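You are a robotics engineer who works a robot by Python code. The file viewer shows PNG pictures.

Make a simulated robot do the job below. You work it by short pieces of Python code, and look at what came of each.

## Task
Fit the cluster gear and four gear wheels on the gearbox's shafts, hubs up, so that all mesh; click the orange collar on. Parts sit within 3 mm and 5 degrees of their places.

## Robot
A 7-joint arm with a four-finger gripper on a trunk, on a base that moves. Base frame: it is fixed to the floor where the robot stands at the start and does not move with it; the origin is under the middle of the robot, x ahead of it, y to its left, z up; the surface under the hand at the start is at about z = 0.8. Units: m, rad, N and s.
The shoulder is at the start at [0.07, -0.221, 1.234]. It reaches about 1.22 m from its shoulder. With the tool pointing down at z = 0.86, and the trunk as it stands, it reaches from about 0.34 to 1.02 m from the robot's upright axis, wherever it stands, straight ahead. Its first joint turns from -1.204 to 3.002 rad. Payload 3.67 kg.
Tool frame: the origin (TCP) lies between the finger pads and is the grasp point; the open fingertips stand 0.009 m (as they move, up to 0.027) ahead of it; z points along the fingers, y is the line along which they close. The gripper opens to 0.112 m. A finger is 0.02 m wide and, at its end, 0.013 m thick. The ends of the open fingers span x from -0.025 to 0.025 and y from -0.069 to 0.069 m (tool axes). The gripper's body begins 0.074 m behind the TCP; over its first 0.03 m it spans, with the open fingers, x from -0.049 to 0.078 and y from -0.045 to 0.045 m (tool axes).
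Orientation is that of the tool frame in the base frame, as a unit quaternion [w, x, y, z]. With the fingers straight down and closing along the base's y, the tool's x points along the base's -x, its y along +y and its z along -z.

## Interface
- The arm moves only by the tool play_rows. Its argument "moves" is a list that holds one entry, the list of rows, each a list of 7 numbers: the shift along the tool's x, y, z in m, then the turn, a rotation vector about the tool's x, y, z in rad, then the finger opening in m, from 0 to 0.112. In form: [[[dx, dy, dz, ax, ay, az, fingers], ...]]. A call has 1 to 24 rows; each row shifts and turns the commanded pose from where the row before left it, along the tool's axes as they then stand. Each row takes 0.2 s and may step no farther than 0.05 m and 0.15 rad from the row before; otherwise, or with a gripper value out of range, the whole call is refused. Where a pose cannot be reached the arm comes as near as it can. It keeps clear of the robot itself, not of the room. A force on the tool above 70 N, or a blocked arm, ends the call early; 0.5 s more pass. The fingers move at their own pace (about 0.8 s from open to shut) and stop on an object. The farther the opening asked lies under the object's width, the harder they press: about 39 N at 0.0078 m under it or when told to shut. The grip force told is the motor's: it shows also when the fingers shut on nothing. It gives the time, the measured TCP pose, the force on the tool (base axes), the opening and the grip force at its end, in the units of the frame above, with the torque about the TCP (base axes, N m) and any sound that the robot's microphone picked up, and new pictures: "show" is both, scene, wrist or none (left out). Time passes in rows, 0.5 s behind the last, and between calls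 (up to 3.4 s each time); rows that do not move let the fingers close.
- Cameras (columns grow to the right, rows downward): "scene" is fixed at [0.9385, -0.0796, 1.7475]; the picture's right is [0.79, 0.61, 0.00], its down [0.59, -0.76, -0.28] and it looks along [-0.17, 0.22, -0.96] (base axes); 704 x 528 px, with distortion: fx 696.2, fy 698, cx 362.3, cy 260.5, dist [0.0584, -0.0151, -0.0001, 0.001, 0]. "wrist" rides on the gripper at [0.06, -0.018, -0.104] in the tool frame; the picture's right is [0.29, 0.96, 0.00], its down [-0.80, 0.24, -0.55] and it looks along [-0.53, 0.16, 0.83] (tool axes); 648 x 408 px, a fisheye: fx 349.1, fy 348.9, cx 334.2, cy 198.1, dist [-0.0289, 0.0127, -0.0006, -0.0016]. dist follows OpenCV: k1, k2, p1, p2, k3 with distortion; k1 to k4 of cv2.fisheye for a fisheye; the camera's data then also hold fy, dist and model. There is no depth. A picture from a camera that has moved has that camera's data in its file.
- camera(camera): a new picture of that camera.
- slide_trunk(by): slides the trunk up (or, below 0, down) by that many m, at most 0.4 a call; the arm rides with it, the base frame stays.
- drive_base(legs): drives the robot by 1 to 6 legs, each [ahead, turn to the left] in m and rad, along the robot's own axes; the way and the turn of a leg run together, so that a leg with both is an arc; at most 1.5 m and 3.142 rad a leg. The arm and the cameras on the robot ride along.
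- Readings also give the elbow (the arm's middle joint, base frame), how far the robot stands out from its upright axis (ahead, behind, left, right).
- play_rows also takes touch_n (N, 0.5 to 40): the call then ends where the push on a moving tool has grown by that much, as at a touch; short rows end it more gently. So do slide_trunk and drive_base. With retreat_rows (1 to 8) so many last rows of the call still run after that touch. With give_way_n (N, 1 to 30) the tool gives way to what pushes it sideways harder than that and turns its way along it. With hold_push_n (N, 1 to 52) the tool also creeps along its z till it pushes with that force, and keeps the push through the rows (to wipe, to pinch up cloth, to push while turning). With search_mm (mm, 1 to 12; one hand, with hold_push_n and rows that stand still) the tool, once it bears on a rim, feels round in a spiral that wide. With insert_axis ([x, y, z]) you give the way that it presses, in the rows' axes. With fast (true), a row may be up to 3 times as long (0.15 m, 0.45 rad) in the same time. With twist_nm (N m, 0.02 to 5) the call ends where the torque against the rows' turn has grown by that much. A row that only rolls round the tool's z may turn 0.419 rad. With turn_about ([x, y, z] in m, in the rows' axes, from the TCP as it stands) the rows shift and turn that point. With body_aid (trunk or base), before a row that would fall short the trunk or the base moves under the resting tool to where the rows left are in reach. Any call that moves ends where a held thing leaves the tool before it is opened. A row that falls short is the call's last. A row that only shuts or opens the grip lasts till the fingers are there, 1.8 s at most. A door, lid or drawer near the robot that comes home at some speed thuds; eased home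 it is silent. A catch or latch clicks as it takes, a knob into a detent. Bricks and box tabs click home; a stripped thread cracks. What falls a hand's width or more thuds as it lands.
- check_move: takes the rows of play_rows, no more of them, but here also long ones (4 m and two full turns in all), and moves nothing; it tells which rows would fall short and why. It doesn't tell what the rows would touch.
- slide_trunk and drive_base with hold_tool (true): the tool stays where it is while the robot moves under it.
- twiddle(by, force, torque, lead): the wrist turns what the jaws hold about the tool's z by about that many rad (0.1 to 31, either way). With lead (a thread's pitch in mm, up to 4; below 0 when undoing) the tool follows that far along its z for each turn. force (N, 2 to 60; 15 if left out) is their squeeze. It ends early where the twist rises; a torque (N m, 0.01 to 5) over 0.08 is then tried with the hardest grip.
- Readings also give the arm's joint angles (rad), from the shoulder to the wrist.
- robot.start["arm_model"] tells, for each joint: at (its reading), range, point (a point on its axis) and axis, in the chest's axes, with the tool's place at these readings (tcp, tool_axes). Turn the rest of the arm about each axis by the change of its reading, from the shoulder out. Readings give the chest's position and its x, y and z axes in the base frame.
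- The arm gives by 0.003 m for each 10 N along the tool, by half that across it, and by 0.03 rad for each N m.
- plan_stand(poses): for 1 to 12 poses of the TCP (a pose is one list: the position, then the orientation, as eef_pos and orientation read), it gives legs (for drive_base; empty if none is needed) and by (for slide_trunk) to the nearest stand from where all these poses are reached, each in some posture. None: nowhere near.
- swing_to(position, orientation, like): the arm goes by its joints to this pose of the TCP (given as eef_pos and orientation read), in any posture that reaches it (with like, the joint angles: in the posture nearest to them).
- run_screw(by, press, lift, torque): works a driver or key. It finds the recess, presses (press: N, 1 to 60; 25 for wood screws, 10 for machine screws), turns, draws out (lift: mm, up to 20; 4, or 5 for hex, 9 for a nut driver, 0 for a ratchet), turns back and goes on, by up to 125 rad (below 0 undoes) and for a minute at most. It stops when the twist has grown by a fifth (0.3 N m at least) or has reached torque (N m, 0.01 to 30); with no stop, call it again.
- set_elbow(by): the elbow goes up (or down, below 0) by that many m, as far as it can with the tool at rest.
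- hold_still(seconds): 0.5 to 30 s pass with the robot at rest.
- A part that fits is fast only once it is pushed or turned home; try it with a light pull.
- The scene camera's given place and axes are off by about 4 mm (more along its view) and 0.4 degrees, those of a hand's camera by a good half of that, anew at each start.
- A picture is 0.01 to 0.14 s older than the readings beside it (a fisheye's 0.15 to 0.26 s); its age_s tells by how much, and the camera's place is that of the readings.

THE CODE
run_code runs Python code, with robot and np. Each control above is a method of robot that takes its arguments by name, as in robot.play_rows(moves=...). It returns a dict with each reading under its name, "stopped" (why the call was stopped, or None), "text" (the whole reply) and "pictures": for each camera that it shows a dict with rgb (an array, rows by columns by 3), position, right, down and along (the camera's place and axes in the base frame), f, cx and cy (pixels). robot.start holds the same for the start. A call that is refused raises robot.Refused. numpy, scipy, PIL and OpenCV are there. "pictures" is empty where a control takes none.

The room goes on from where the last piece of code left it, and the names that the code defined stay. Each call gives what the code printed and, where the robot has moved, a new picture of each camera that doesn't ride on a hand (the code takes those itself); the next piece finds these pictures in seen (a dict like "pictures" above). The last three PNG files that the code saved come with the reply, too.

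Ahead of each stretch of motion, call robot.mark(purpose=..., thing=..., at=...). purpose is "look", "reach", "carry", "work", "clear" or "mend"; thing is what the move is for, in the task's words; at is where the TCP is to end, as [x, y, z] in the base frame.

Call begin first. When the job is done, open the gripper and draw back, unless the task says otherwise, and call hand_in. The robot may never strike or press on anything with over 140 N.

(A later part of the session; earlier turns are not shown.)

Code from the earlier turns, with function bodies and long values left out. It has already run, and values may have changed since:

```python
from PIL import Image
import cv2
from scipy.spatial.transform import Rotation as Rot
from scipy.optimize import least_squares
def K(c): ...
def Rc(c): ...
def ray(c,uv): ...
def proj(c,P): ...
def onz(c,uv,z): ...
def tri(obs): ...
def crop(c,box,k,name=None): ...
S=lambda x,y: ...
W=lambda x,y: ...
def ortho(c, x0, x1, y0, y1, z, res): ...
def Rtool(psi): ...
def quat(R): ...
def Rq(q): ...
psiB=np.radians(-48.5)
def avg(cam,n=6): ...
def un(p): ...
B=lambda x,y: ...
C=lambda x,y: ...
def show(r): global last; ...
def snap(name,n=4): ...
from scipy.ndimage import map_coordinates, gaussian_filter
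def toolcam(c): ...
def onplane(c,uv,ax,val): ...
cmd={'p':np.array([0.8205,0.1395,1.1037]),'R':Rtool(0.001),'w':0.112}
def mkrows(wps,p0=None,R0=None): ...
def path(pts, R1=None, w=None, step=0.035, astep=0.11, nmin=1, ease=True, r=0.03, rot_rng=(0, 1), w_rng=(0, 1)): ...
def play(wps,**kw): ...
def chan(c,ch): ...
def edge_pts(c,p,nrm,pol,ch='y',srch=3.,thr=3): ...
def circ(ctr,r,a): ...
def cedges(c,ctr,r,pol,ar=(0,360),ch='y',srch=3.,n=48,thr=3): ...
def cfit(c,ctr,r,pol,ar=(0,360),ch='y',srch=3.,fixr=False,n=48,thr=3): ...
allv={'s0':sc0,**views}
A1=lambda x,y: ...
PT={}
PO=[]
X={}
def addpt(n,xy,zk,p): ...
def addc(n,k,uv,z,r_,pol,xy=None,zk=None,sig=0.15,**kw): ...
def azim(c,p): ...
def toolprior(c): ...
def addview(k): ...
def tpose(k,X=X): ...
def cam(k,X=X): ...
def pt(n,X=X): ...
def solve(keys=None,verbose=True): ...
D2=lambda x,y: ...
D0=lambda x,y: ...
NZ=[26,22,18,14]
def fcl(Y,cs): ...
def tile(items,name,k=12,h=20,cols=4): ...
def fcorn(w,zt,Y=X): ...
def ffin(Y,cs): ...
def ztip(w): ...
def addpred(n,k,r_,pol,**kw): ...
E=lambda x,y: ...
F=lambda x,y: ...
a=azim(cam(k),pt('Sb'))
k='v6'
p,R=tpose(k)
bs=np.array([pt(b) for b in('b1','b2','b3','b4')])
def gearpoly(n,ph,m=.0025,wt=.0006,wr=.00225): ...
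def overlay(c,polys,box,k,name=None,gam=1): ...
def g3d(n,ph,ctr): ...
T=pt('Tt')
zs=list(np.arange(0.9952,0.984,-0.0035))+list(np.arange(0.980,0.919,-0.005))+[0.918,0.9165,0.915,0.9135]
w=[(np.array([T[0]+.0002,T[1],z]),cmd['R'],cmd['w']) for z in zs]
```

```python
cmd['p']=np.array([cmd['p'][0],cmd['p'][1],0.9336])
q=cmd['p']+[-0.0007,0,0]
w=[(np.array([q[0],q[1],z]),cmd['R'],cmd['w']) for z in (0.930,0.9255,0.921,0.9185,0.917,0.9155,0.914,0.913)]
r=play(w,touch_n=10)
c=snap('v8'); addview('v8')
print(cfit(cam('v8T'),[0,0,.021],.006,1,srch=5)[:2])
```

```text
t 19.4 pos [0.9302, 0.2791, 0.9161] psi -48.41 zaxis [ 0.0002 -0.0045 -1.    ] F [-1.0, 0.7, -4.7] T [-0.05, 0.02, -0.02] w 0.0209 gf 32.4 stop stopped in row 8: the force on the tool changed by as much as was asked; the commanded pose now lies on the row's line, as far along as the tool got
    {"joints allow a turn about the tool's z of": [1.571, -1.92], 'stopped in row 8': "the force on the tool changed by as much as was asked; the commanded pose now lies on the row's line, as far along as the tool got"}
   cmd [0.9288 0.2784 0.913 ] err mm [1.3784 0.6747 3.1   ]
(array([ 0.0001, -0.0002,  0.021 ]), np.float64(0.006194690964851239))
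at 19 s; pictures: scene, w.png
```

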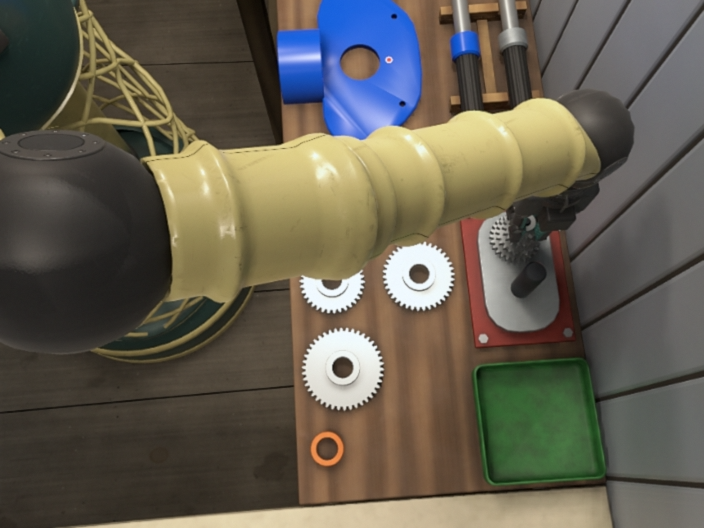

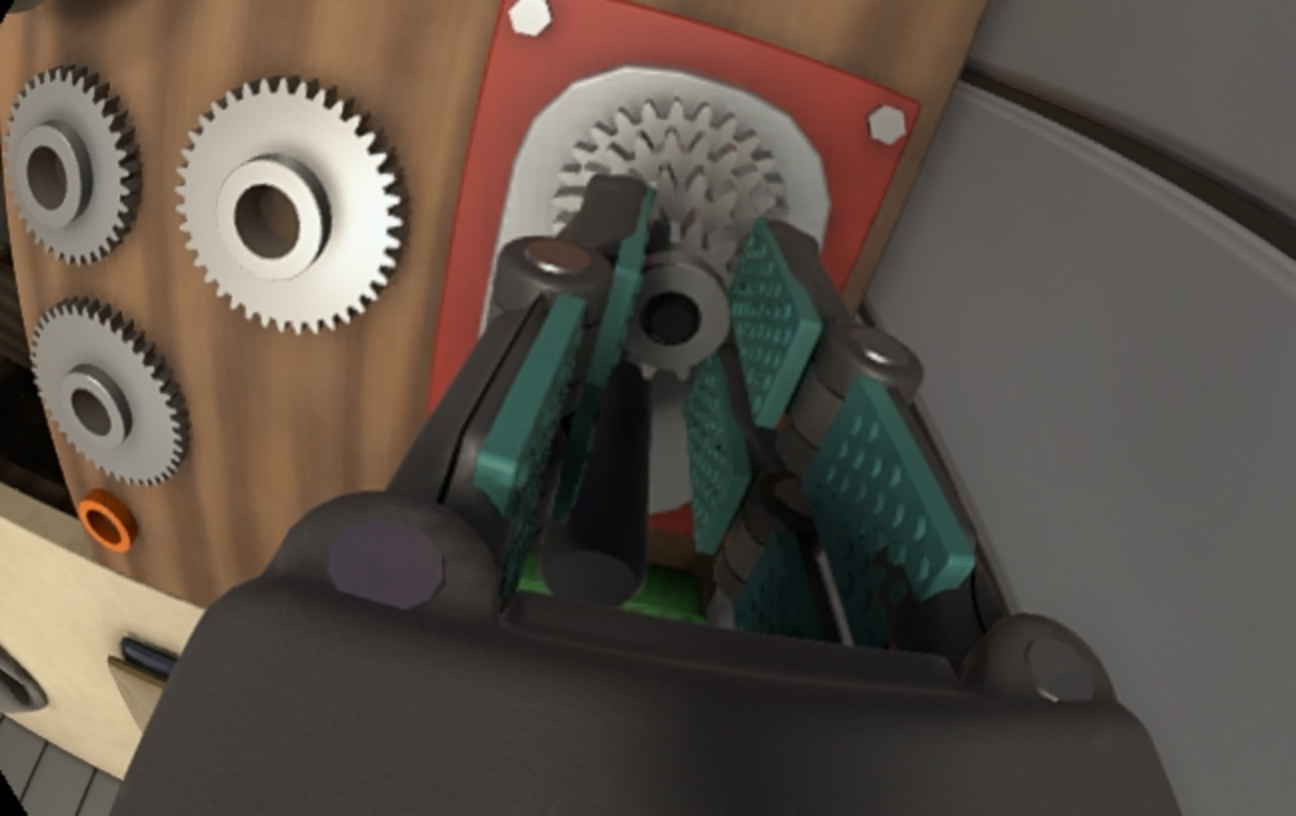

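```python
for k in('v7','v8'):
    print(addpred('b1',k,.006,-1,srch=3,sig=.4),addpred('b3',k,.006,-1,srch=3,sig=.3))
    for g in('g2','g3','g4'): print(addpred(g,k,.0137,1,srch=3,sig=.15 if g=='g3' else .25))
print(addc('clT','v8',proj(cam('v8T'),[0,0,.021])[0],.895,.0062,1,xy='T',zk='clT',sig=.5))
print(addc('Sf','v7',W(596,535),.905,.0125,0,xy='S',zk='Sf',sig=.5,thr=.7,srch=2))
print(addc('Sf','s0',B(731,685),.905,.0125,-1,xy='S',zk='Sf',sig=.2,thr=.7,srch=1.5,ar=(170,350)))
solve(verbose=['t_v7','t_v8','xy_S','xy_T','z_Tt','z_St','z_Sf','z_clT','z_deck','he','z_hub','z_cl','xy_g1']); print(tpose('v8'))
def gfit(c,n,ctr,ph=None,ar=None,ch='b',srch=1.5,thr=4):
    ctr=np.array(ctr,float); rp=n*.00125
    if ph is None:
        a=np.radians(np.linspace(*(ar or (0,360)),1440,endpoint=False)); uv=proj(c,circ(ctr,rp,a)); v=map_coordinates(chan(c,ch),[uv[:,1],uv[:,0]],order=1,mode='nearest')
        ph=np.angle(((v-v.mean())*np.exp(1j*n*a)).sum())/n
    h=.00165
    for it in range(3):
        P=[];Nn=[];meta=[]
        for i in range(n):
            a=ph+2*np.pi*i/n
            if ar is not None and (np.degrees(a)-ar[0])%360>ar[1]-ar[0]: continue
            e=np.array([np.cos(a),np.sin(a),0]);t=np.array([-e[1],e[0],0])
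            for sg in(1,-1):
                for dr in(-.0008,0,.0008):
                    q=ctr+e*(rp+dr)+t*sg*(h-.33*dr); P.append(q); Nn.append(q+1e-4*(t*sg+.33*e)); meta.append((i,sg))
        p=proj(c,P); nr=proj(c,Nn)-p; nr/=np.linalg.norm(nr,axis=1)[:,None]
        e,kp=edge_pts(c,p,nr,-1,ch,srch,thr); Q=onz(c,e,ctr[2])[:,:2]; m=np.array(meta)[kp]
        def f(x):
            a=x[2]+2*np.pi*m[:,0]/n; d=Q-x[:2]; rr=d[:,0]*np.cos(a)+d[:,1]*np.sin(a); tt=-d[:,0]*np.sin(a)+d[:,1]*np.cos(a)
            return (tt*m[:,1]-(x[3]-.33*(rr-rp)))*1e3
        o=least_squares(f,[ctr[0],ctr[1],ph,h],loss='soft_l1',f_scale=.1,x_scale='jac'); ctr[:2]=o.x[:2]; ph,h=o.x[2:]
    return ctr,ph,round(h*1e3,2),len(Q),round(float(np.sqrt(np.mean(o.fun**2))),2)
NG={'g1':30,'g2':34,'g3':38,'g4':42}; GP={}
for g,ks in [('g1',['s0','v0','v1']),('g2',['s0','v0','v6']),('g3',['s0','v1','v6','v8']),('g4',['s0','v4','v5','v6'])]:
    obs=[]
    for k in ks:
        o=gfit(cam(k),NG[g],np.r_[pt(g)[:2],.8095],srch=1); print(g,k,(o[0]-pt(g))[:2]*1e3,round(np.degrees(o[1]),2),o[2:]); GP.setdefault(g,[]).append(o[1]); obs.append((cam(k),proj(cam(k),o[0])[0]))
    print('   tri',tri(obs)[0])
aa=np.linspace(0,2*np.pi,60); g=pt('g3')
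overlay(cam('v8'),[g3d(38,GP['g3'][-1],[g[0],g[1],.8095]),circ(g,.0225,aa),circ([g[0],g[1],.8095],.0225,aa)],(80,30,220,175),8,'a.png')
overlay(cam('v7'),[circ(pt('Sf'),.0125,aa),circ(pt('St'),.0135,aa)],(265,235,335,295),12,'b.png',gam=.5);
```

```text
(array([0.8596, 0.2737, 0.8118]), np.float64(11.73), 32, np.float64(0.21)) (array([0.9434, 0.348 , 0.8118]), np.float64(11.76), 48, np.float64(0.25))
(array([0.7688, 0.0837, 0.818 ]), np.float64(27.64), 48, np.float64(0.11))
(array([0.8567, 0.1614, 0.818 ]), np.float64(27.63), 48, np.float64(0.09))
(array([ 0.8516, -0.    ,  0.818 ]), np.float64(27.63), 48, np.float64(0.17))
(array([0.8597, 0.2749, 0.8118]), np.float64(11.85), 33, np.float64(0.24)) (array([0.9437, 0.3493, 0.8118]), np.float64(11.76), 48, np.float64(0.25))
(array([0.7686, 0.084 , 0.818 ]), np.float64(27.84), 48, np.float64(0.1))
(array([0.8569, 0.1621, 0.818 ]), np.float64(27.78), 48, np.float64(0.09))
(array([ 0.8518, -0.0004,  0.818 ]), np.float64(27.7), 48, np.float64(0.12))
(array([0.9308, 0.2789, 0.895 ]), np.float64(12.27), 48, np.float64(0.09))
(array([0.9759, 0.2265, 0.905 ]), np.float64(26.67), 35, np.float64(0.51))
(array([0.9716, 0.2321, 0.905 ]), np.float64(22.68), 48, np.float64(0.1))
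cost 51.946811882640695 n 371 p 122
xy_g1 [0.7667 0.2582] +- [0.5 0.4]
z_hub [0.8177] +- [0.8]
z_cl [0.8733] +- [0.9]
xy_S [0.9752 0.2264] +- [0.4 0.3]
z_deck [0.8214] +- [0.9]
xy_T [0.9295 0.2787] +- [0.5 0.4]
z_St [0.9039] +- [1.]
z_Tt [0.8954] +- [1.2]
he [ 0.002  -0.0015 -0.0022 -0.0022  0.0014  0.0002 -0.0021  0.0393  0.4077] +- [  0.4   0.2   0.7   1.7   1.8   1.3   1.5 589.  559.8]
t_v7 [ 0.0001  0.0001  0.0001 -0.0001 -0.0003  0.0003] +- [0.3 0.3 0.3 1.2 1.3 0.9]
t_v8 [-0.0001 -0.0004  0.0004 -0.0002  0.0003 -0.0002] +- [0.3 0.3 0.3 1.2 1.3 0.9]
z_clT [0.8953] +- [1.1]
z_Sf [0.9061] +- [0.9]
(array([0.9295, 0.279 , 0.9169]), array([[-0.6629,  0.7487,  0.0006],
       [ 0.7487,  0.6629, -0.0043],
       [-0.0036, -0.0024, -1.    ]]))
g1 s0 [ 0.1491 -0.3074] -4.48 (np.float64(1.97), 180, 0.18)
g1 v0 [-0.34   -0.1036] -4.48 (np.float64(1.8), 180, 0.28)
g1 v1 [-0.0474 -0.2665] -4.48 (np.float64(1.86), 180, 0.23)
   tri [0.7667 0.2582 0.8088]
g2 s0 [0.0794 0.0345] 4.79 (np.float64(1.95), 204, 0.17)
g2 v0 [-0.4643  0.0569] 4.71 (np.float64(1.78), 204, 0.23)
g2 v6 [0.2387 0.5488] 4.82 (np.float64(1.6), 204, 0.16)
   tri [0.7644 0.0815 0.8088]
g3 s0 [-0.0735 -0.0588] 1.88 (np.float64(1.92), 228, 0.14)
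g3 v1 [-0.1646  0.0173] 1.88 (np.float64(1.68), 228, 0.2)
g3 v6 [0.0577 0.3198] 1.9 (np.float64(1.69), 228, 0.18)
g3 v8 [0.0771 0.5812] 1.88 (np.float64(1.57), 228, 0.14)
   tri [0.8541 0.1607 0.8089]
g4 s0 [-0.0301 -0.063 ] 1.58 (np.float64(1.82), 252, 0.14)
g4 v4 [0.049  0.3725] 1.54 (np.float64(1.49), 206, 0.13)
g4 v5 [0.0727 0.397 ] 1.53 (np.float64(1.51), 237, 0.13)
g4 v6 [-0.0187  0.6533] 1.58 (np.float64(1.72), 252, 0.25)
   tri [ 0.8489 -0.0035  0.8089]
at 19 s; pictures: a.png, b.png
```

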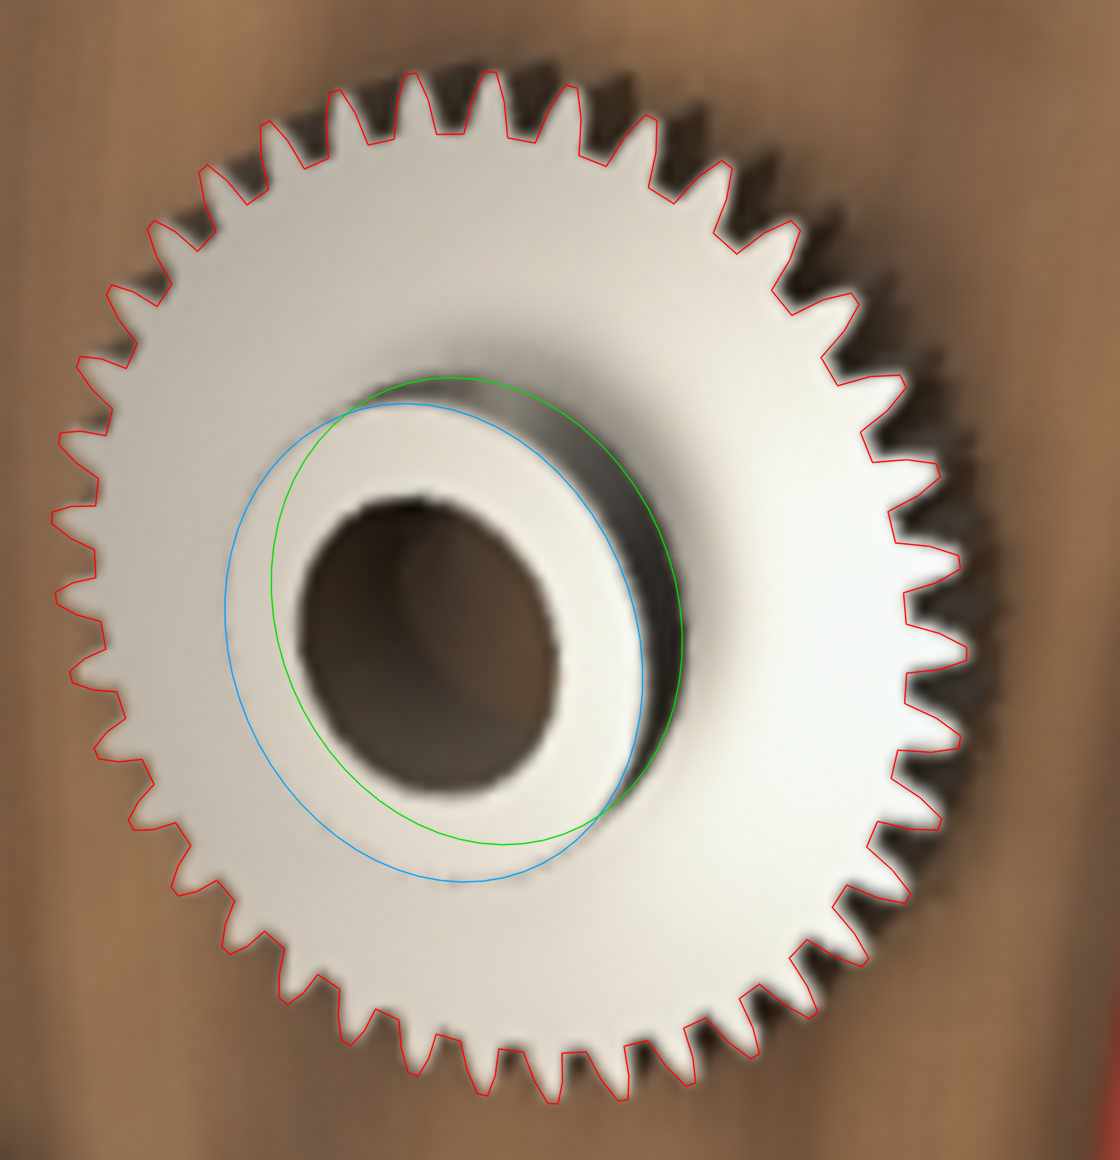

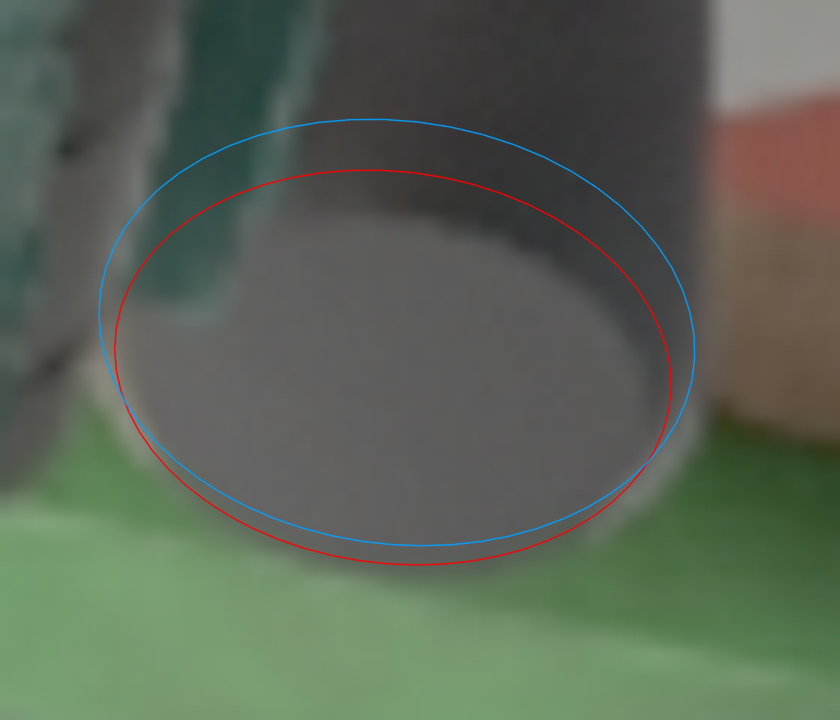

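```python
print(addc('Sf','v7',(265+388/12-.5,235+392/12-.5),.909,.0117,-1,xy='S',zk='Sf',sig=.3,thr=.5,srch=1.5,ar=(40,190)))
def want(g,phc):
    d=pt('St')-pt('Tt'); al=np.arctan2(d[1],d[0]); n=NG[g]
    dl=(phc-al+np.pi/2)%np.pi-np.pi/2
    return al+np.pi+np.pi/n-dl*(56-n)/n
def wrapn(a,n): return (a+np.pi/n)%(2*np.pi/n)-np.pi/n
phc=np.radians(-48.5)
dpsi=wrapn(want('g1',phc)-np.mean(GP['g1']),30); print(np.degrees(dpsi))
cmd['p']=np.array([0.9292,0.2787,0.9165])
robot.mark(purpose='clear',thing='cluster gear',at=[0.929,0.279,0.945])
r=play([(cmd['p'],cmd['R'],0.058)])
g=pt('g1')
robot.mark(purpose='reach',thing='smallest gear wheel',at=[float(g[0]),float(g[1]),0.836])
r=play(path([(0.9292,0.2787,0.965),(g[0],g[1],0.93),(g[0],g[1],0.852)],Rtool(psiB-dpsi),r=[0.025,0.04],step=0.03,rot_rng=(.2,.9)))
c=snap('v9'); addview('v9'); allv['s3']=avg('scene')
print(addpred('g1','v9',.0139,1,srch=5))
```

```text
(array([0.9738, 0.2282, 0.909 ]), np.float64(21.19), 40, np.float64(0.18))
-2.6175662442050687
t 20.6 pos [0.9282, 0.2797, 0.9167] psi -48.41 zaxis [ 0.0002 -0.0045 -1.    ] F [0.3, 0.1, 0.2] T [-0.04, -0.01, 0.01] w 0.0578 gf 0.1 stop None
    {'mean force': [0.02, 0.29, -0.64], "joints allow a turn about the tool's z of": [1.571, -1.92]}
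   cmd [0.9292 0.2787 0.9165] err mm [-1.   1.   0.2]
t 23.2 pos [0.7656, 0.2588, 0.8508] psi -46.05 zaxis [ 0.0003 -0.0045 -1.    ] F [0.0, -0.3, -0.7] T [0.03, -0.01, -0.01] w 0.0578 gf 0.0 stop None
    {"joints allow a turn about the tool's z of": [0.873, -2.269]}
   cmd [0.7667 0.2582 0.852 ] err mm [-1.0912  0.5855 -1.2   ]
(array([0.7688, 0.2563, 0.8177]), np.float64(28.26), 48, np.float64(0.09))
at 23 s; pictures: scene, w.png
```

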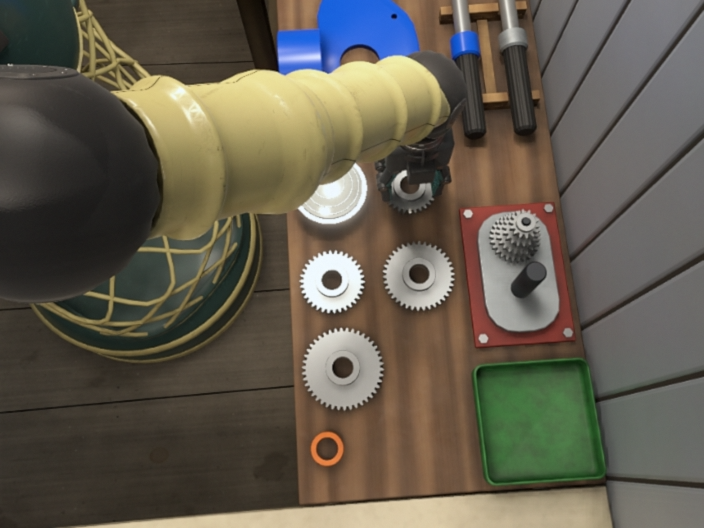

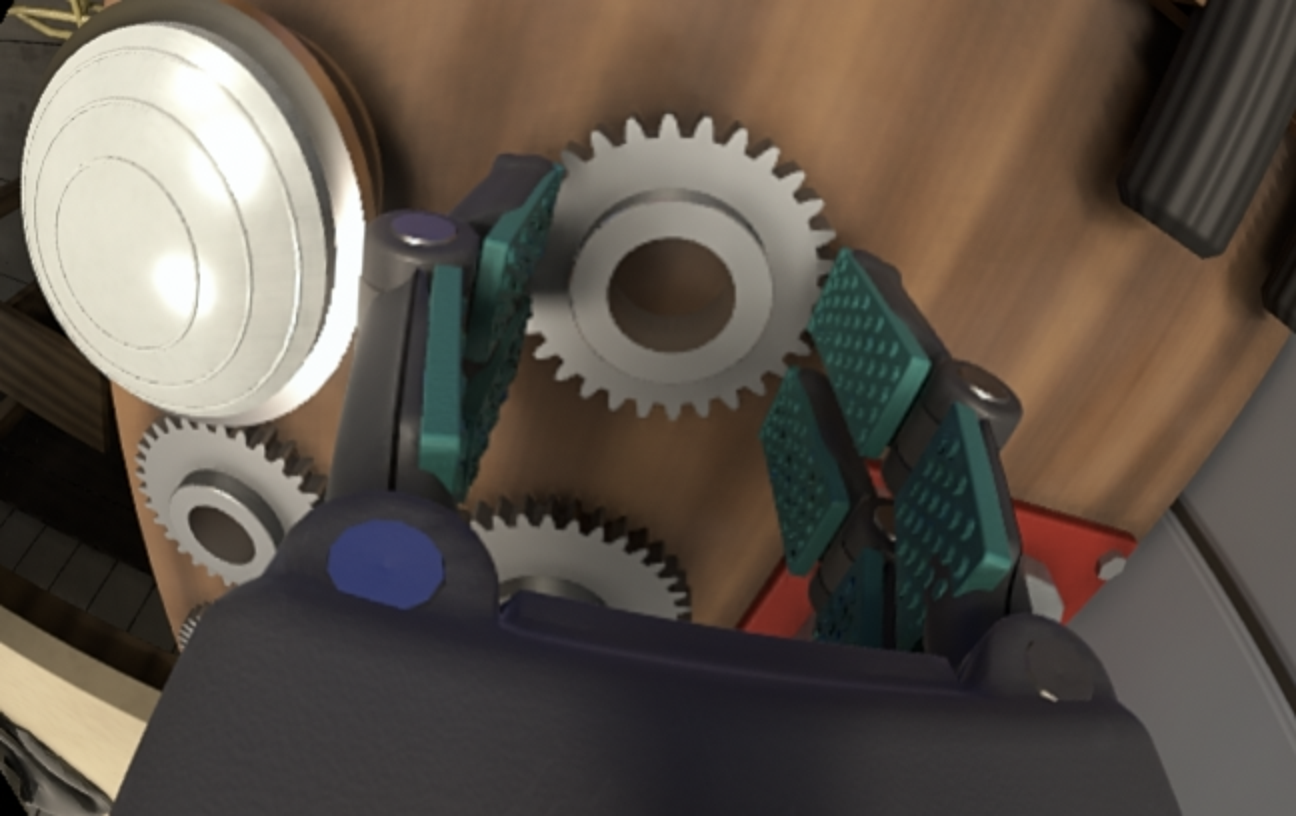

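```python
PO[:]=[o for o in PO if not(o[0]=='Sf' and o[1]=='v7')]; PO.append(('Sf','v7',np.array((265+388/12-.5,235+392/12-.5)),.5))
k='v9'
print(addpred('g2',k,.0139,1,srch=4,sig=.25),addpred('b3',k,.006,-1,srch=3,sig=.8))
def addface(g,k,ar=None,sig=.15,srch=1.5):
    n=g+'f'
    if n not in PT: addpt(n,g,'face',np.r_[pt(g)[:2],.8088])
    c=cam(k); ct=cfit(c,pt(g),.0139,1,srch=5)[0]
    o=gfit(c,NG[g],np.r_[ct[:2],pt(n)[2]],ar=ar,srch=srch); PO[:]=[q for q in PO if not(q[0]==n and q[1]==k)]; PO.append((n,k,proj(c,o[0])[0],sig)); return o[0],np.degrees(o[1]),o[2:]
for g,ks in [('g1',['s0','v0','v1']),('g2',['s0','v0','v6']),('g3',['s0','v1','v6','v7','v8']),('g4',['s0','v4','v5','v6'])]:
    for kk in ks: addface(g,kk,srch=1)
print(addface('g1','v9'))
solve(verbose=['t_v9','xy_S','xy_T','z_Sf','z_deck','he','z_hub','z_face','xy_g1']); p,R=tpose(k); print(p,R,pt('g1f')-p)
T=pt('Tt'); zd=X['z_deck'][0]
overlay(cam('s3'),[g3d(NZ[i],phc,[T[0],T[1],zd+.0098+.0188*i]) for i in(0,3)],(480,200,555,275),14,'a.png');
```

```text
(array([0.7666, 0.0807, 0.8177]), np.float64(28.05), 48, np.float64(0.12)) (array([0.9435, 0.3481, 0.8115]), np.float64(12.01), 48, np.float64(0.22))
(array([0.7666, 0.2575, 0.8088]), np.float64(-4.485363476037905), (np.float64(1.63), 143, 0.17))
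cost 53.691759114233925 n 415 p 129
xy_g1 [0.7667 0.258 ] +- [0.4 0.3]
z_hub [0.8178] +- [0.8]
xy_S [0.975  0.2262] +- [0.4 0.3]
z_deck [0.8215] +- [0.9]
xy_T [0.9294 0.2785] +- [0.5 0.4]
he [ 0.0021 -0.0015 -0.0023 -0.0015  0.0013  0.     -0.0016  0.0114  0.3856] +- [  0.4   0.2   0.7   1.7   1.7   1.3   1.4 574.7 539.1]
z_Sf [0.9069] +- [0.8]
t_v9 [ 0.0002  0.0004 -0.0002 -0.0004  0.0003  0.0008] +- [0.3 0.3 0.3 1.3 1.4 1. ]
z_face [0.8089] +- [0.8]
[0.7658 0.2585 0.8518] [[-0.6948  0.7192 -0.0005]
 [ 0.7192  0.6948 -0.0043]
 [-0.0027 -0.0034 -1.    ]] [ 0.0009 -0.0005 -0.0428]
at 23 s; pictures: a.png
```

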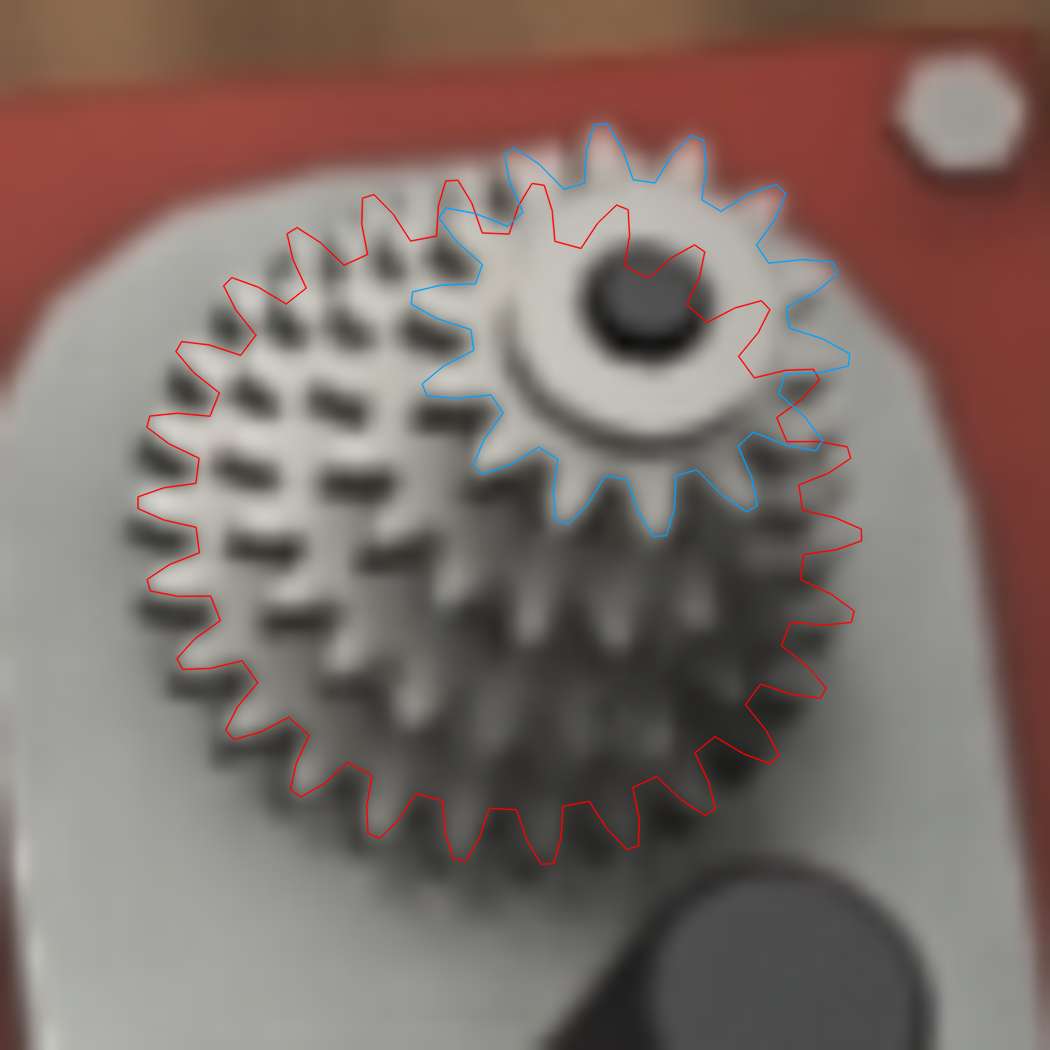

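```python
def grasp(g,k,name,label):
    p,R=tpose(k); Rt=cmd['R'].copy(); cmd['p']=p.copy(); cmd['R']=Rot.from_matrix([R,R,Rt]).mean().as_matrix()
    q=pt(g+'f')+[0,0,0.027]
    robot.mark(purpose='reach',thing=label,at=[float(x) for x in q])
    w=path([q],Rt,nmin=2); w+=[(w[-1][0],w[-1][1],cmd['w']),(w[-1][0],w[-1][1],0.034)]
    r=play(w); snap(name); addview(name); inhand(g,name)
def inhand(g,k):
    c=cam(k+'T')
    for z in(.0265,.0275,.0285):
        a=cfit(c,[0,0,z-.0089],.014,1,srch=6); o=gfit(c,NG[g],np.r_[a[0][:2],z],ar=(-25,55)); print(z,a[0]*1e3,round(a[1]*2e3,2),o[0]*1e3,np.degrees(o[1]),o[2:])
grasp('g1','v9','v10','smallest gear wheel')
overlay(cam('s3'),[g3d(NZ[i],phc,[T[0],T[1],zd+.0098+.0188*i]) for i in(1,2)],(480,200,555,275),14,'a.png');
```

```text
t 24.5 pos [0.766, 0.2569, 0.8374] psi -46.05 zaxis [ 0.006  0.004 -1.   ] F [-0.4, -1.4, 4.6] T [0.19, -0.1, -0.07] w 0.0443 gf 39.2 stop None
    {'mean force': [-0.06, 0.01, 1.68], "joints allow a turn about the tool's z of": [0.873, -2.269]}
   cmd [0.7667 0.258  0.8359] err mm [-0.6651 -1.065   1.4563]
0.0265 [ 2.1347 -0.4872 17.6   ] 27.92 [ 2.1052 -0.2825 26.5   ] 5.254044191834182 (np.float64(1.34), 37, 0.09)
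0.0275 [ 1.6479 -0.3336 18.6   ] 28.15 [ 1.6682 -0.1874 27.5   ] 5.337275293902422 (np.float64(1.45), 37, 0.08)
0.0285 [ 1.1611 -0.1799 19.6   ] 28.38 [ 1.1858 -0.0496 28.5   ] 5.3394064626101105 (np.float64(1.57), 37, 0.09)
at 25 s; pictures: scene, w.png, a.png
```

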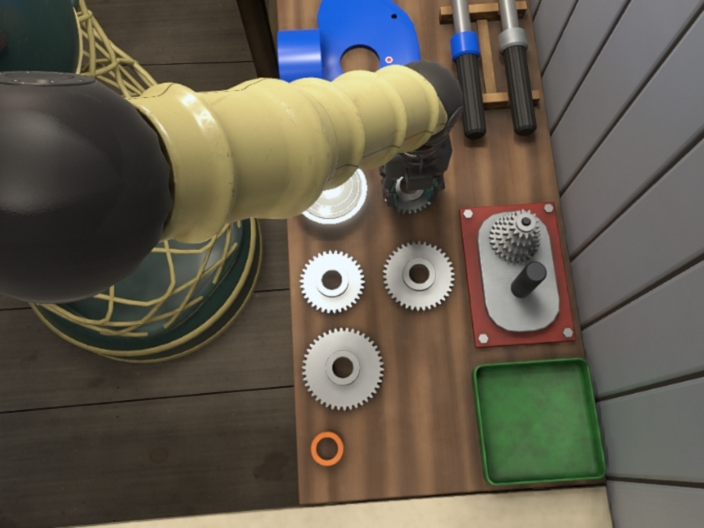

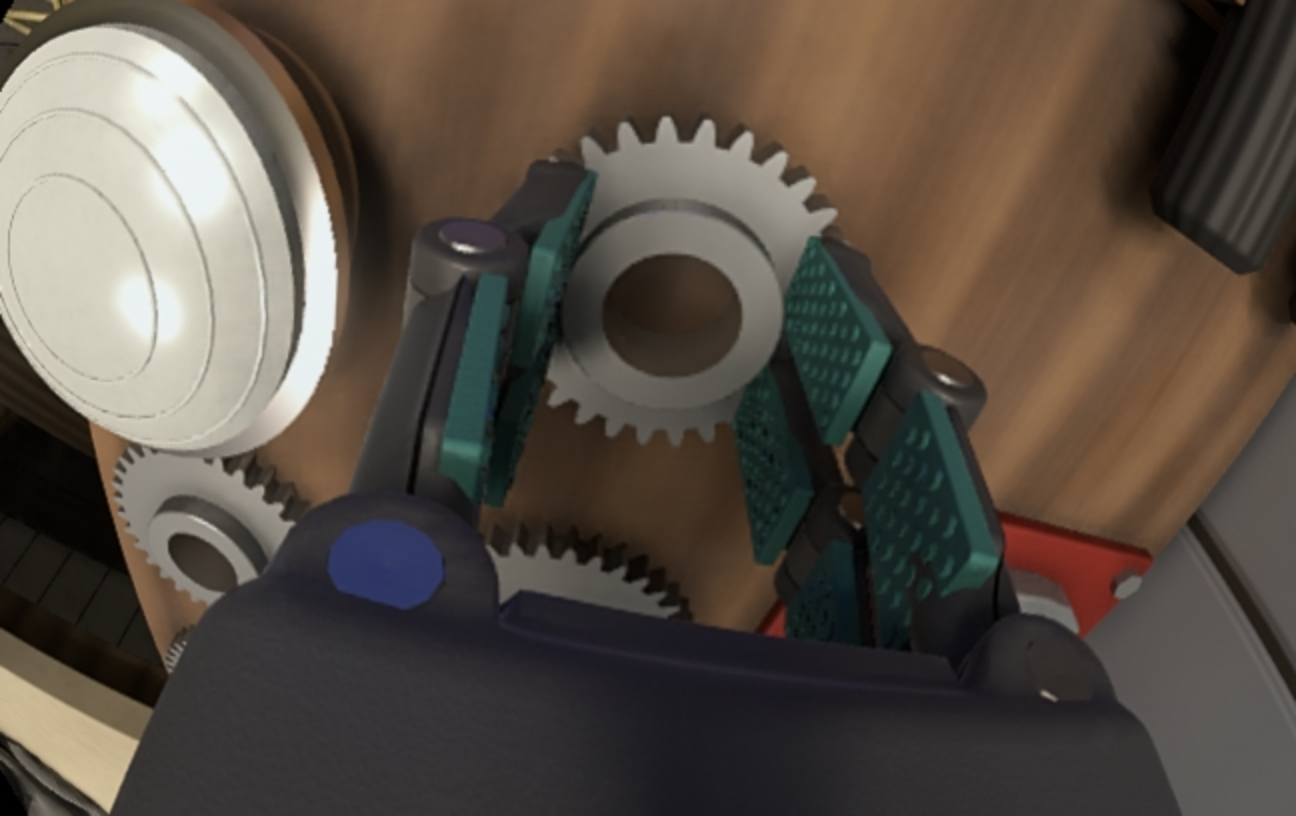

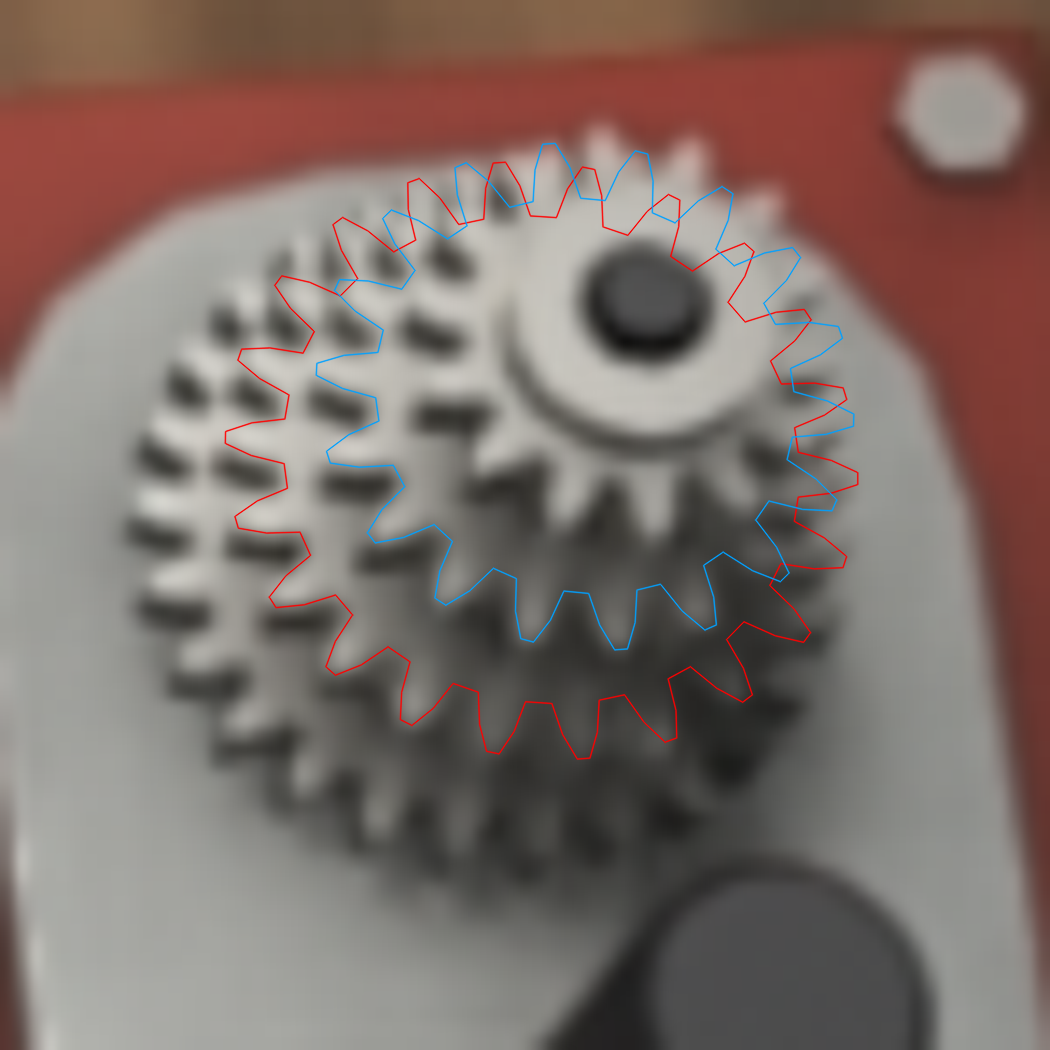

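```python
def carry(g,off,psi,name,label,zend):
    Sx=pt('St'); Rt=Rtool(psi); q=Sx-Rt@np.r_[off,0]; p=cmd['p']
    robot.mark(purpose='carry',thing=label,at=[float(q[0]),float(q[1]),zend])
    r=play(path([(p[0],p[1],0.975),(q[0],q[1],0.98),(q[0],q[1],0.952)],Rt,r=[0.08,0.025],step=0.027,rot_rng=(.1,.85)))
    snap(name); addview(name)
carry('g1',[.0014,-.0002],psiB,'v11','smallest gear wheel',0.859); inhand('g1','v11')
```

```text
t 27.6 pos [0.975, 0.2237, 0.9518] psi -48.52 zaxis [-0.0028  0.0035 -1.    ] F [0.3, 0.4, -3.2] T [0.03, -0.03, 0.04] w 0.0443 gf 39.0 stop None
    {"joints allow a turn about the tool's z of": [2.443, -1.92]}
   cmd [0.9761 0.2252 0.952 ] err mm [-1.1256 -1.545  -0.2   ]
0.0265 [ 2.0903 -0.5083 17.6   ] 27.88 [ 1.6841  0.251  26.5   ] -7.598510821099811 (np.float64(1.46), 31, 0.2)
0.0275 [ 1.6031 -0.3548 18.6   ] 28.11 [ 1.366   0.3616 27.5   ] -7.571171423890819 (np.float64(1.45), 32, 0.21)
0.0285 [ 1.1155 -0.2008 19.6   ] 28.33 [ 0.8259  0.4392 28.5   ] -7.495072818040929 (np.float64(1.6), 31, 0.21)
at 28 s; pictures: scene, w.png
```

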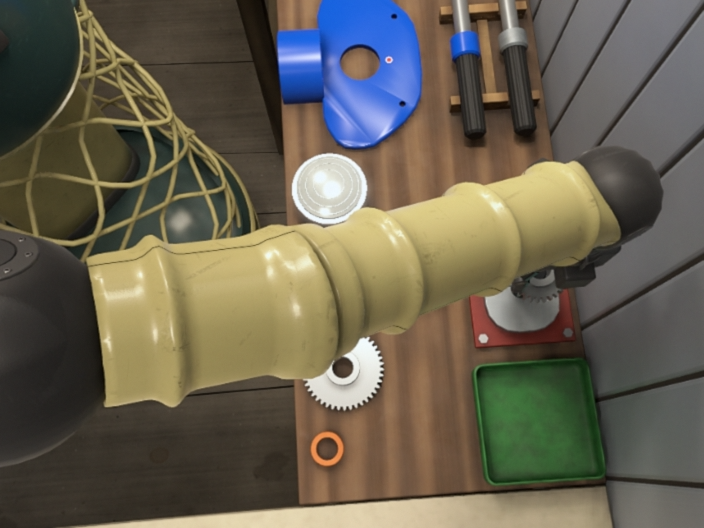

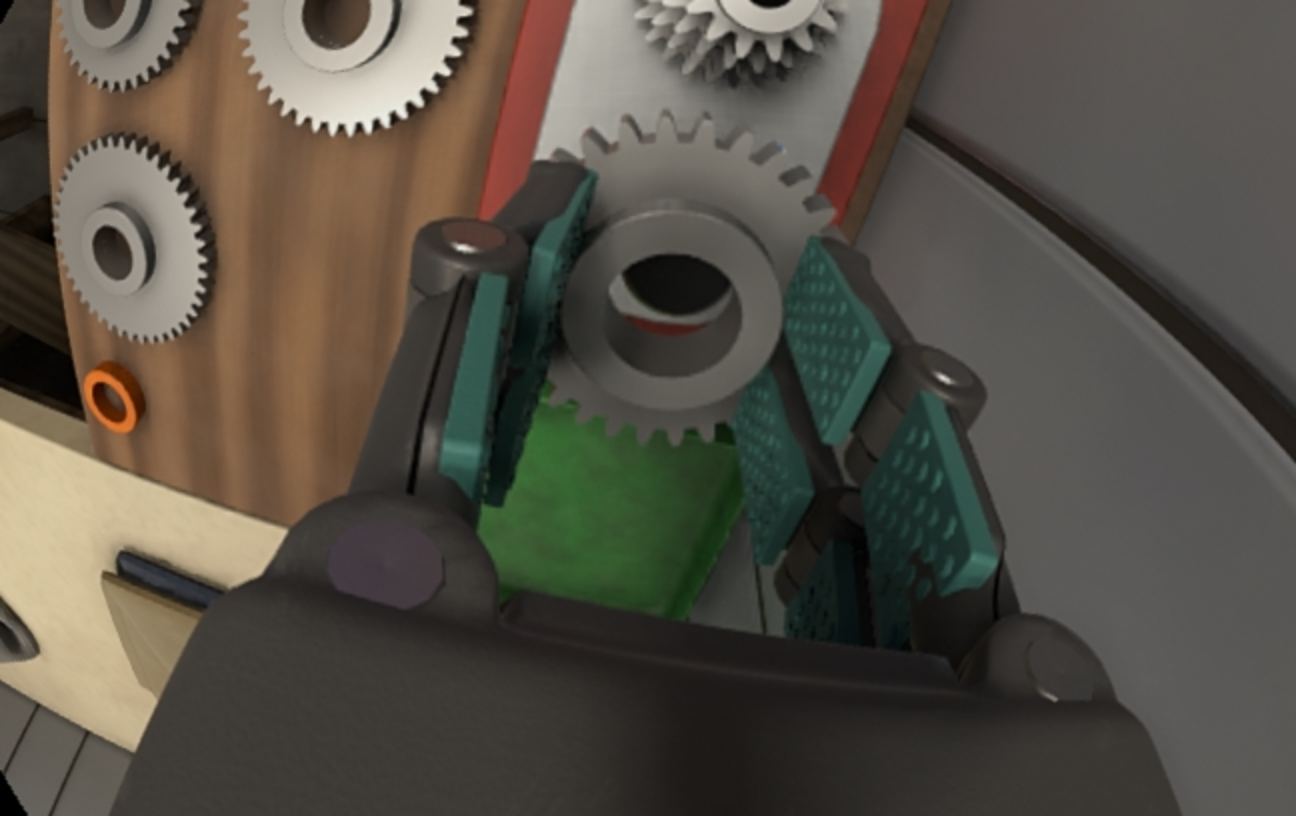

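```python
k='v11'
print(addpred('g4',k,.0139,1,srch=3,sig=.2),addface('g4',k),addpred('coli',k,.014,1,srch=2,sig=.3))
o=gfit(cam(k),38,pt('g3f'),ar=(-130,30)); print(o); PO.append(('g3f',k,proj(cam(k),o[0])[0],.25))
print(addpred('St',k,.0135,1,ar=(-110,30),srch=4,sig=.4,ch='r',fixr=True))
print(addpred('clT',k,.012,-1,ar=(-110,20),srch=4,sig=.8,fixr=True)); PO.pop()
solve(verbose=['t_v11','xy_S','xy_T','z_Sf','z_St','z_deck','he']); p,R=tpose(k); print(p,R,np.degrees(np.arctan2(-R[1,0],-R[0,0])),'S in tool',R.T@(pt('St')-p))
T=pt('Tt'); zd=X['z_deck'][0]
tw=lambda P:P@R.T+p
overlay(cam(k),[tw(g3d(30,np.radians(5.33),[.0016,-.0003,.0275])),g3d(14,phc,[T[0],T[1],zd+.0662]),circ(pt('St'),.0135,aa),tw(circ([.0016,-.0003,.0373],.014,aa)),g3d(26,phc,[T[0],T[1],zd+.0098])],(265,0,435,230),6,'a.png',gam=.8);
```

```text
(array([ 0.8525, -0.0023,  0.8178]), np.float64(27.74), 48, np.float64(0.11)) (array([ 0.8484, -0.0034,  0.8089]), np.float64(1.5790949066112734), (np.float64(1.61), 251, 0.24)) (array([ 0.8986, -0.0949,  0.8107]), np.float64(27.57), 48, np.float64(0.13))
(array([0.8536, 0.1606, 0.8089]), np.float64(0.029049234678135142), np.float64(1.64), 96, 0.12)
(array([0.9769, 0.2255, 0.904 ]), 27.0, 48, np.float64(0.07))
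(array([0.9312, 0.2769, 0.8953]), 24.0, 41, np.float64(0.07))
cost 54.20339161104766 n 437 p 141
xy_S [0.975  0.2262] +- [0.4 0.3]
z_deck [0.8215] +- [0.9]
xy_T [0.9294 0.2785] +- [0.5 0.3]
z_St [0.9042] +- [0.9]
he [ 0.0021 -0.0015 -0.0024 -0.0015  0.0013 -0.     -0.0015  0.0146  0.3227] +- [  0.3   0.2   0.7   1.7   1.7   1.2   1.4 568.9 529.5]
z_Sf [0.9069] +- [0.8]
t_v11 [ 0.0002 -0.     -0.0001 -0.0003 -0.0004  0.0006] +- [0.3 0.3 0.4 1.1 1.3 0.9]
[0.9755 0.2236 0.9512] [[-0.6627  0.7489 -0.002 ]
 [ 0.7489  0.6627  0.0024]
 [ 0.0032  0.0001 -1.    ]] -48.4968646017044 S in tool [0.0021 0.0013 0.0471]
at 28 s; pictures: a.png
```

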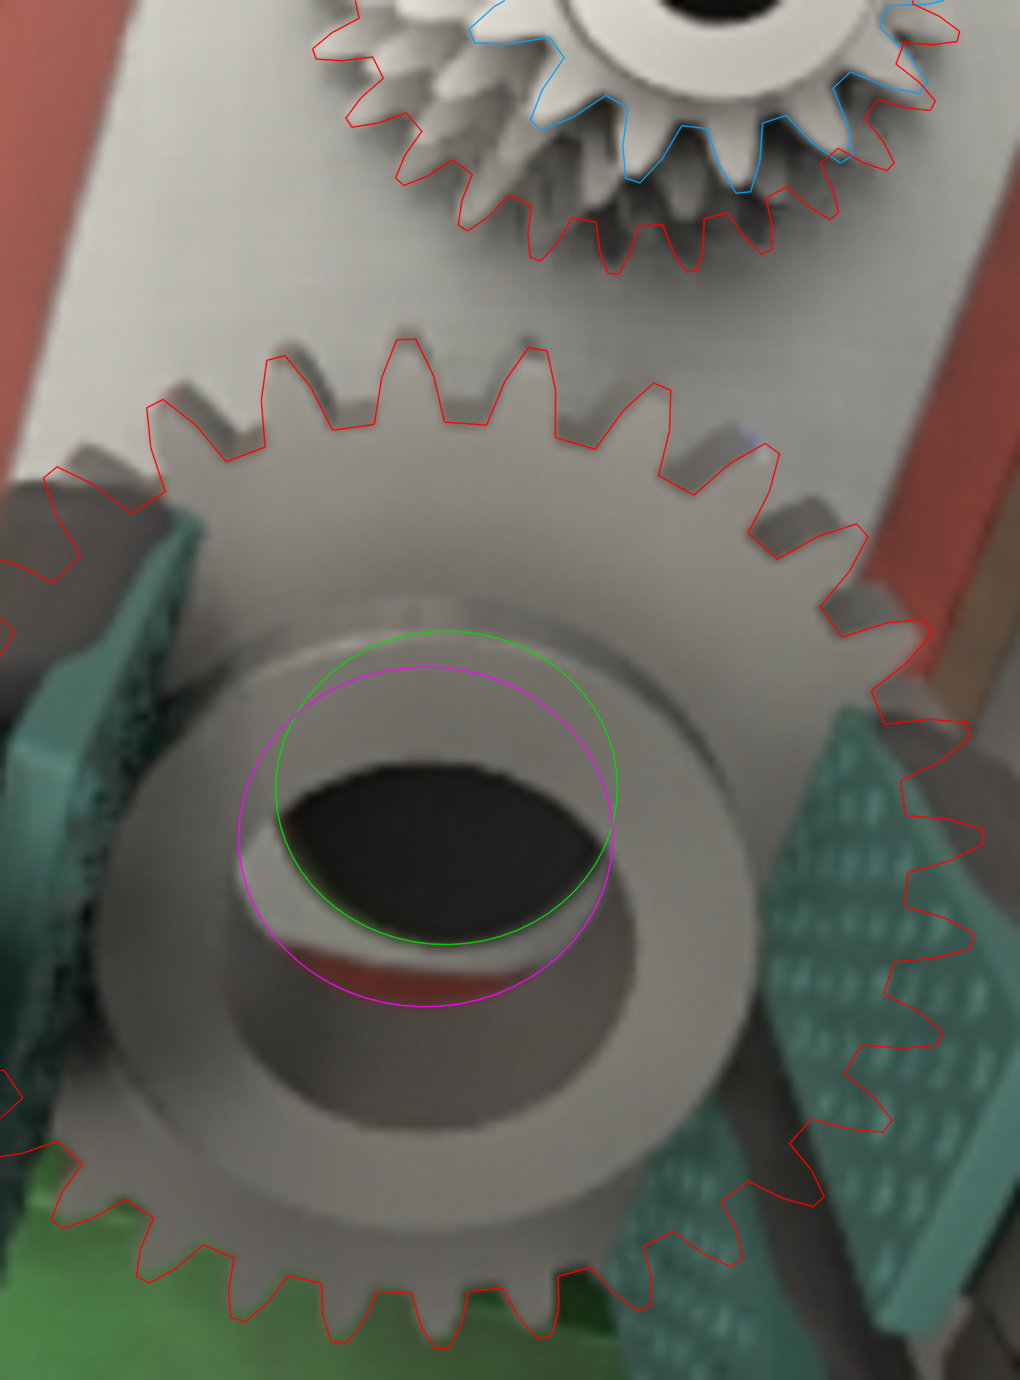

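```python
def lower(g,k,off,pht,zseat,touch=10,bias=(0,0)):
    p,R=tpose(k); psi=np.arctan2(-R[1,0],-R[0,0])
    d=wrapn(want(g,phc)-(psi+np.pi-pht),NG[g]); print('yaw corr',np.degrees(d))
    Rz=Rot.from_rotvec([0,0,d]).as_matrix(); Rt=Rz@cmd['R']
    q=pt('St')-Rz@R@np.r_[off,0.03]+np.r_[bias,0]; cmd['p']=p.copy(); print('shift',(q-p)[:2]*1e3)
    zs=[p[2]-.002,p[2]-.0045,p[2]-.008]; n=int(np.ceil((zs[-1]-(zseat+.003))/.005)); zs+=list(np.linspace(zs[-1],zseat+.003,n+1)[1:])+[zseat+.0005,zseat-.002,zseat-.0045]
    r=play([(np.array([q[0],q[1],z]),Rt,cmd['w']) for z in zs],touch_n=touch)
    if r['stopped']: cmd['p'][2]=r['eef_pos'][2]
    return r
r=lower('g1','v11',[.0016,-.0003],np.radians(5.33),0.8588)
c=snap('v12'); addview('v12')
```

```text
yaw corr -1.4882711343338317
shift [0.8065 1.4768]
t 33.1 pos [0.9752, 0.2259, 0.8596] psi -50.05 zaxis [-0.0001  0.0045 -1.    ] F [-1.3, -1.3, -1.7] T [0.04, -0.03, -0.03] w 0.0443 gf 38.7 stop stopped in row 23: the force on the tool changed by as much as was asked; the commanded pose now lies on the row's line, as far along as the tool got
    {"joints allow a turn about the tool's z of": [2.443, -1.92], 'stopped in row 23': "the force on the tool changed by as much as was asked; the commanded pose now lies on the row's line, as far along as the tool got"}
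   cmd [0.9763 0.225  0.8543] err mm [-1.1469  0.8539  5.3   ]
at 33 s; pictures: scene, w.png
```

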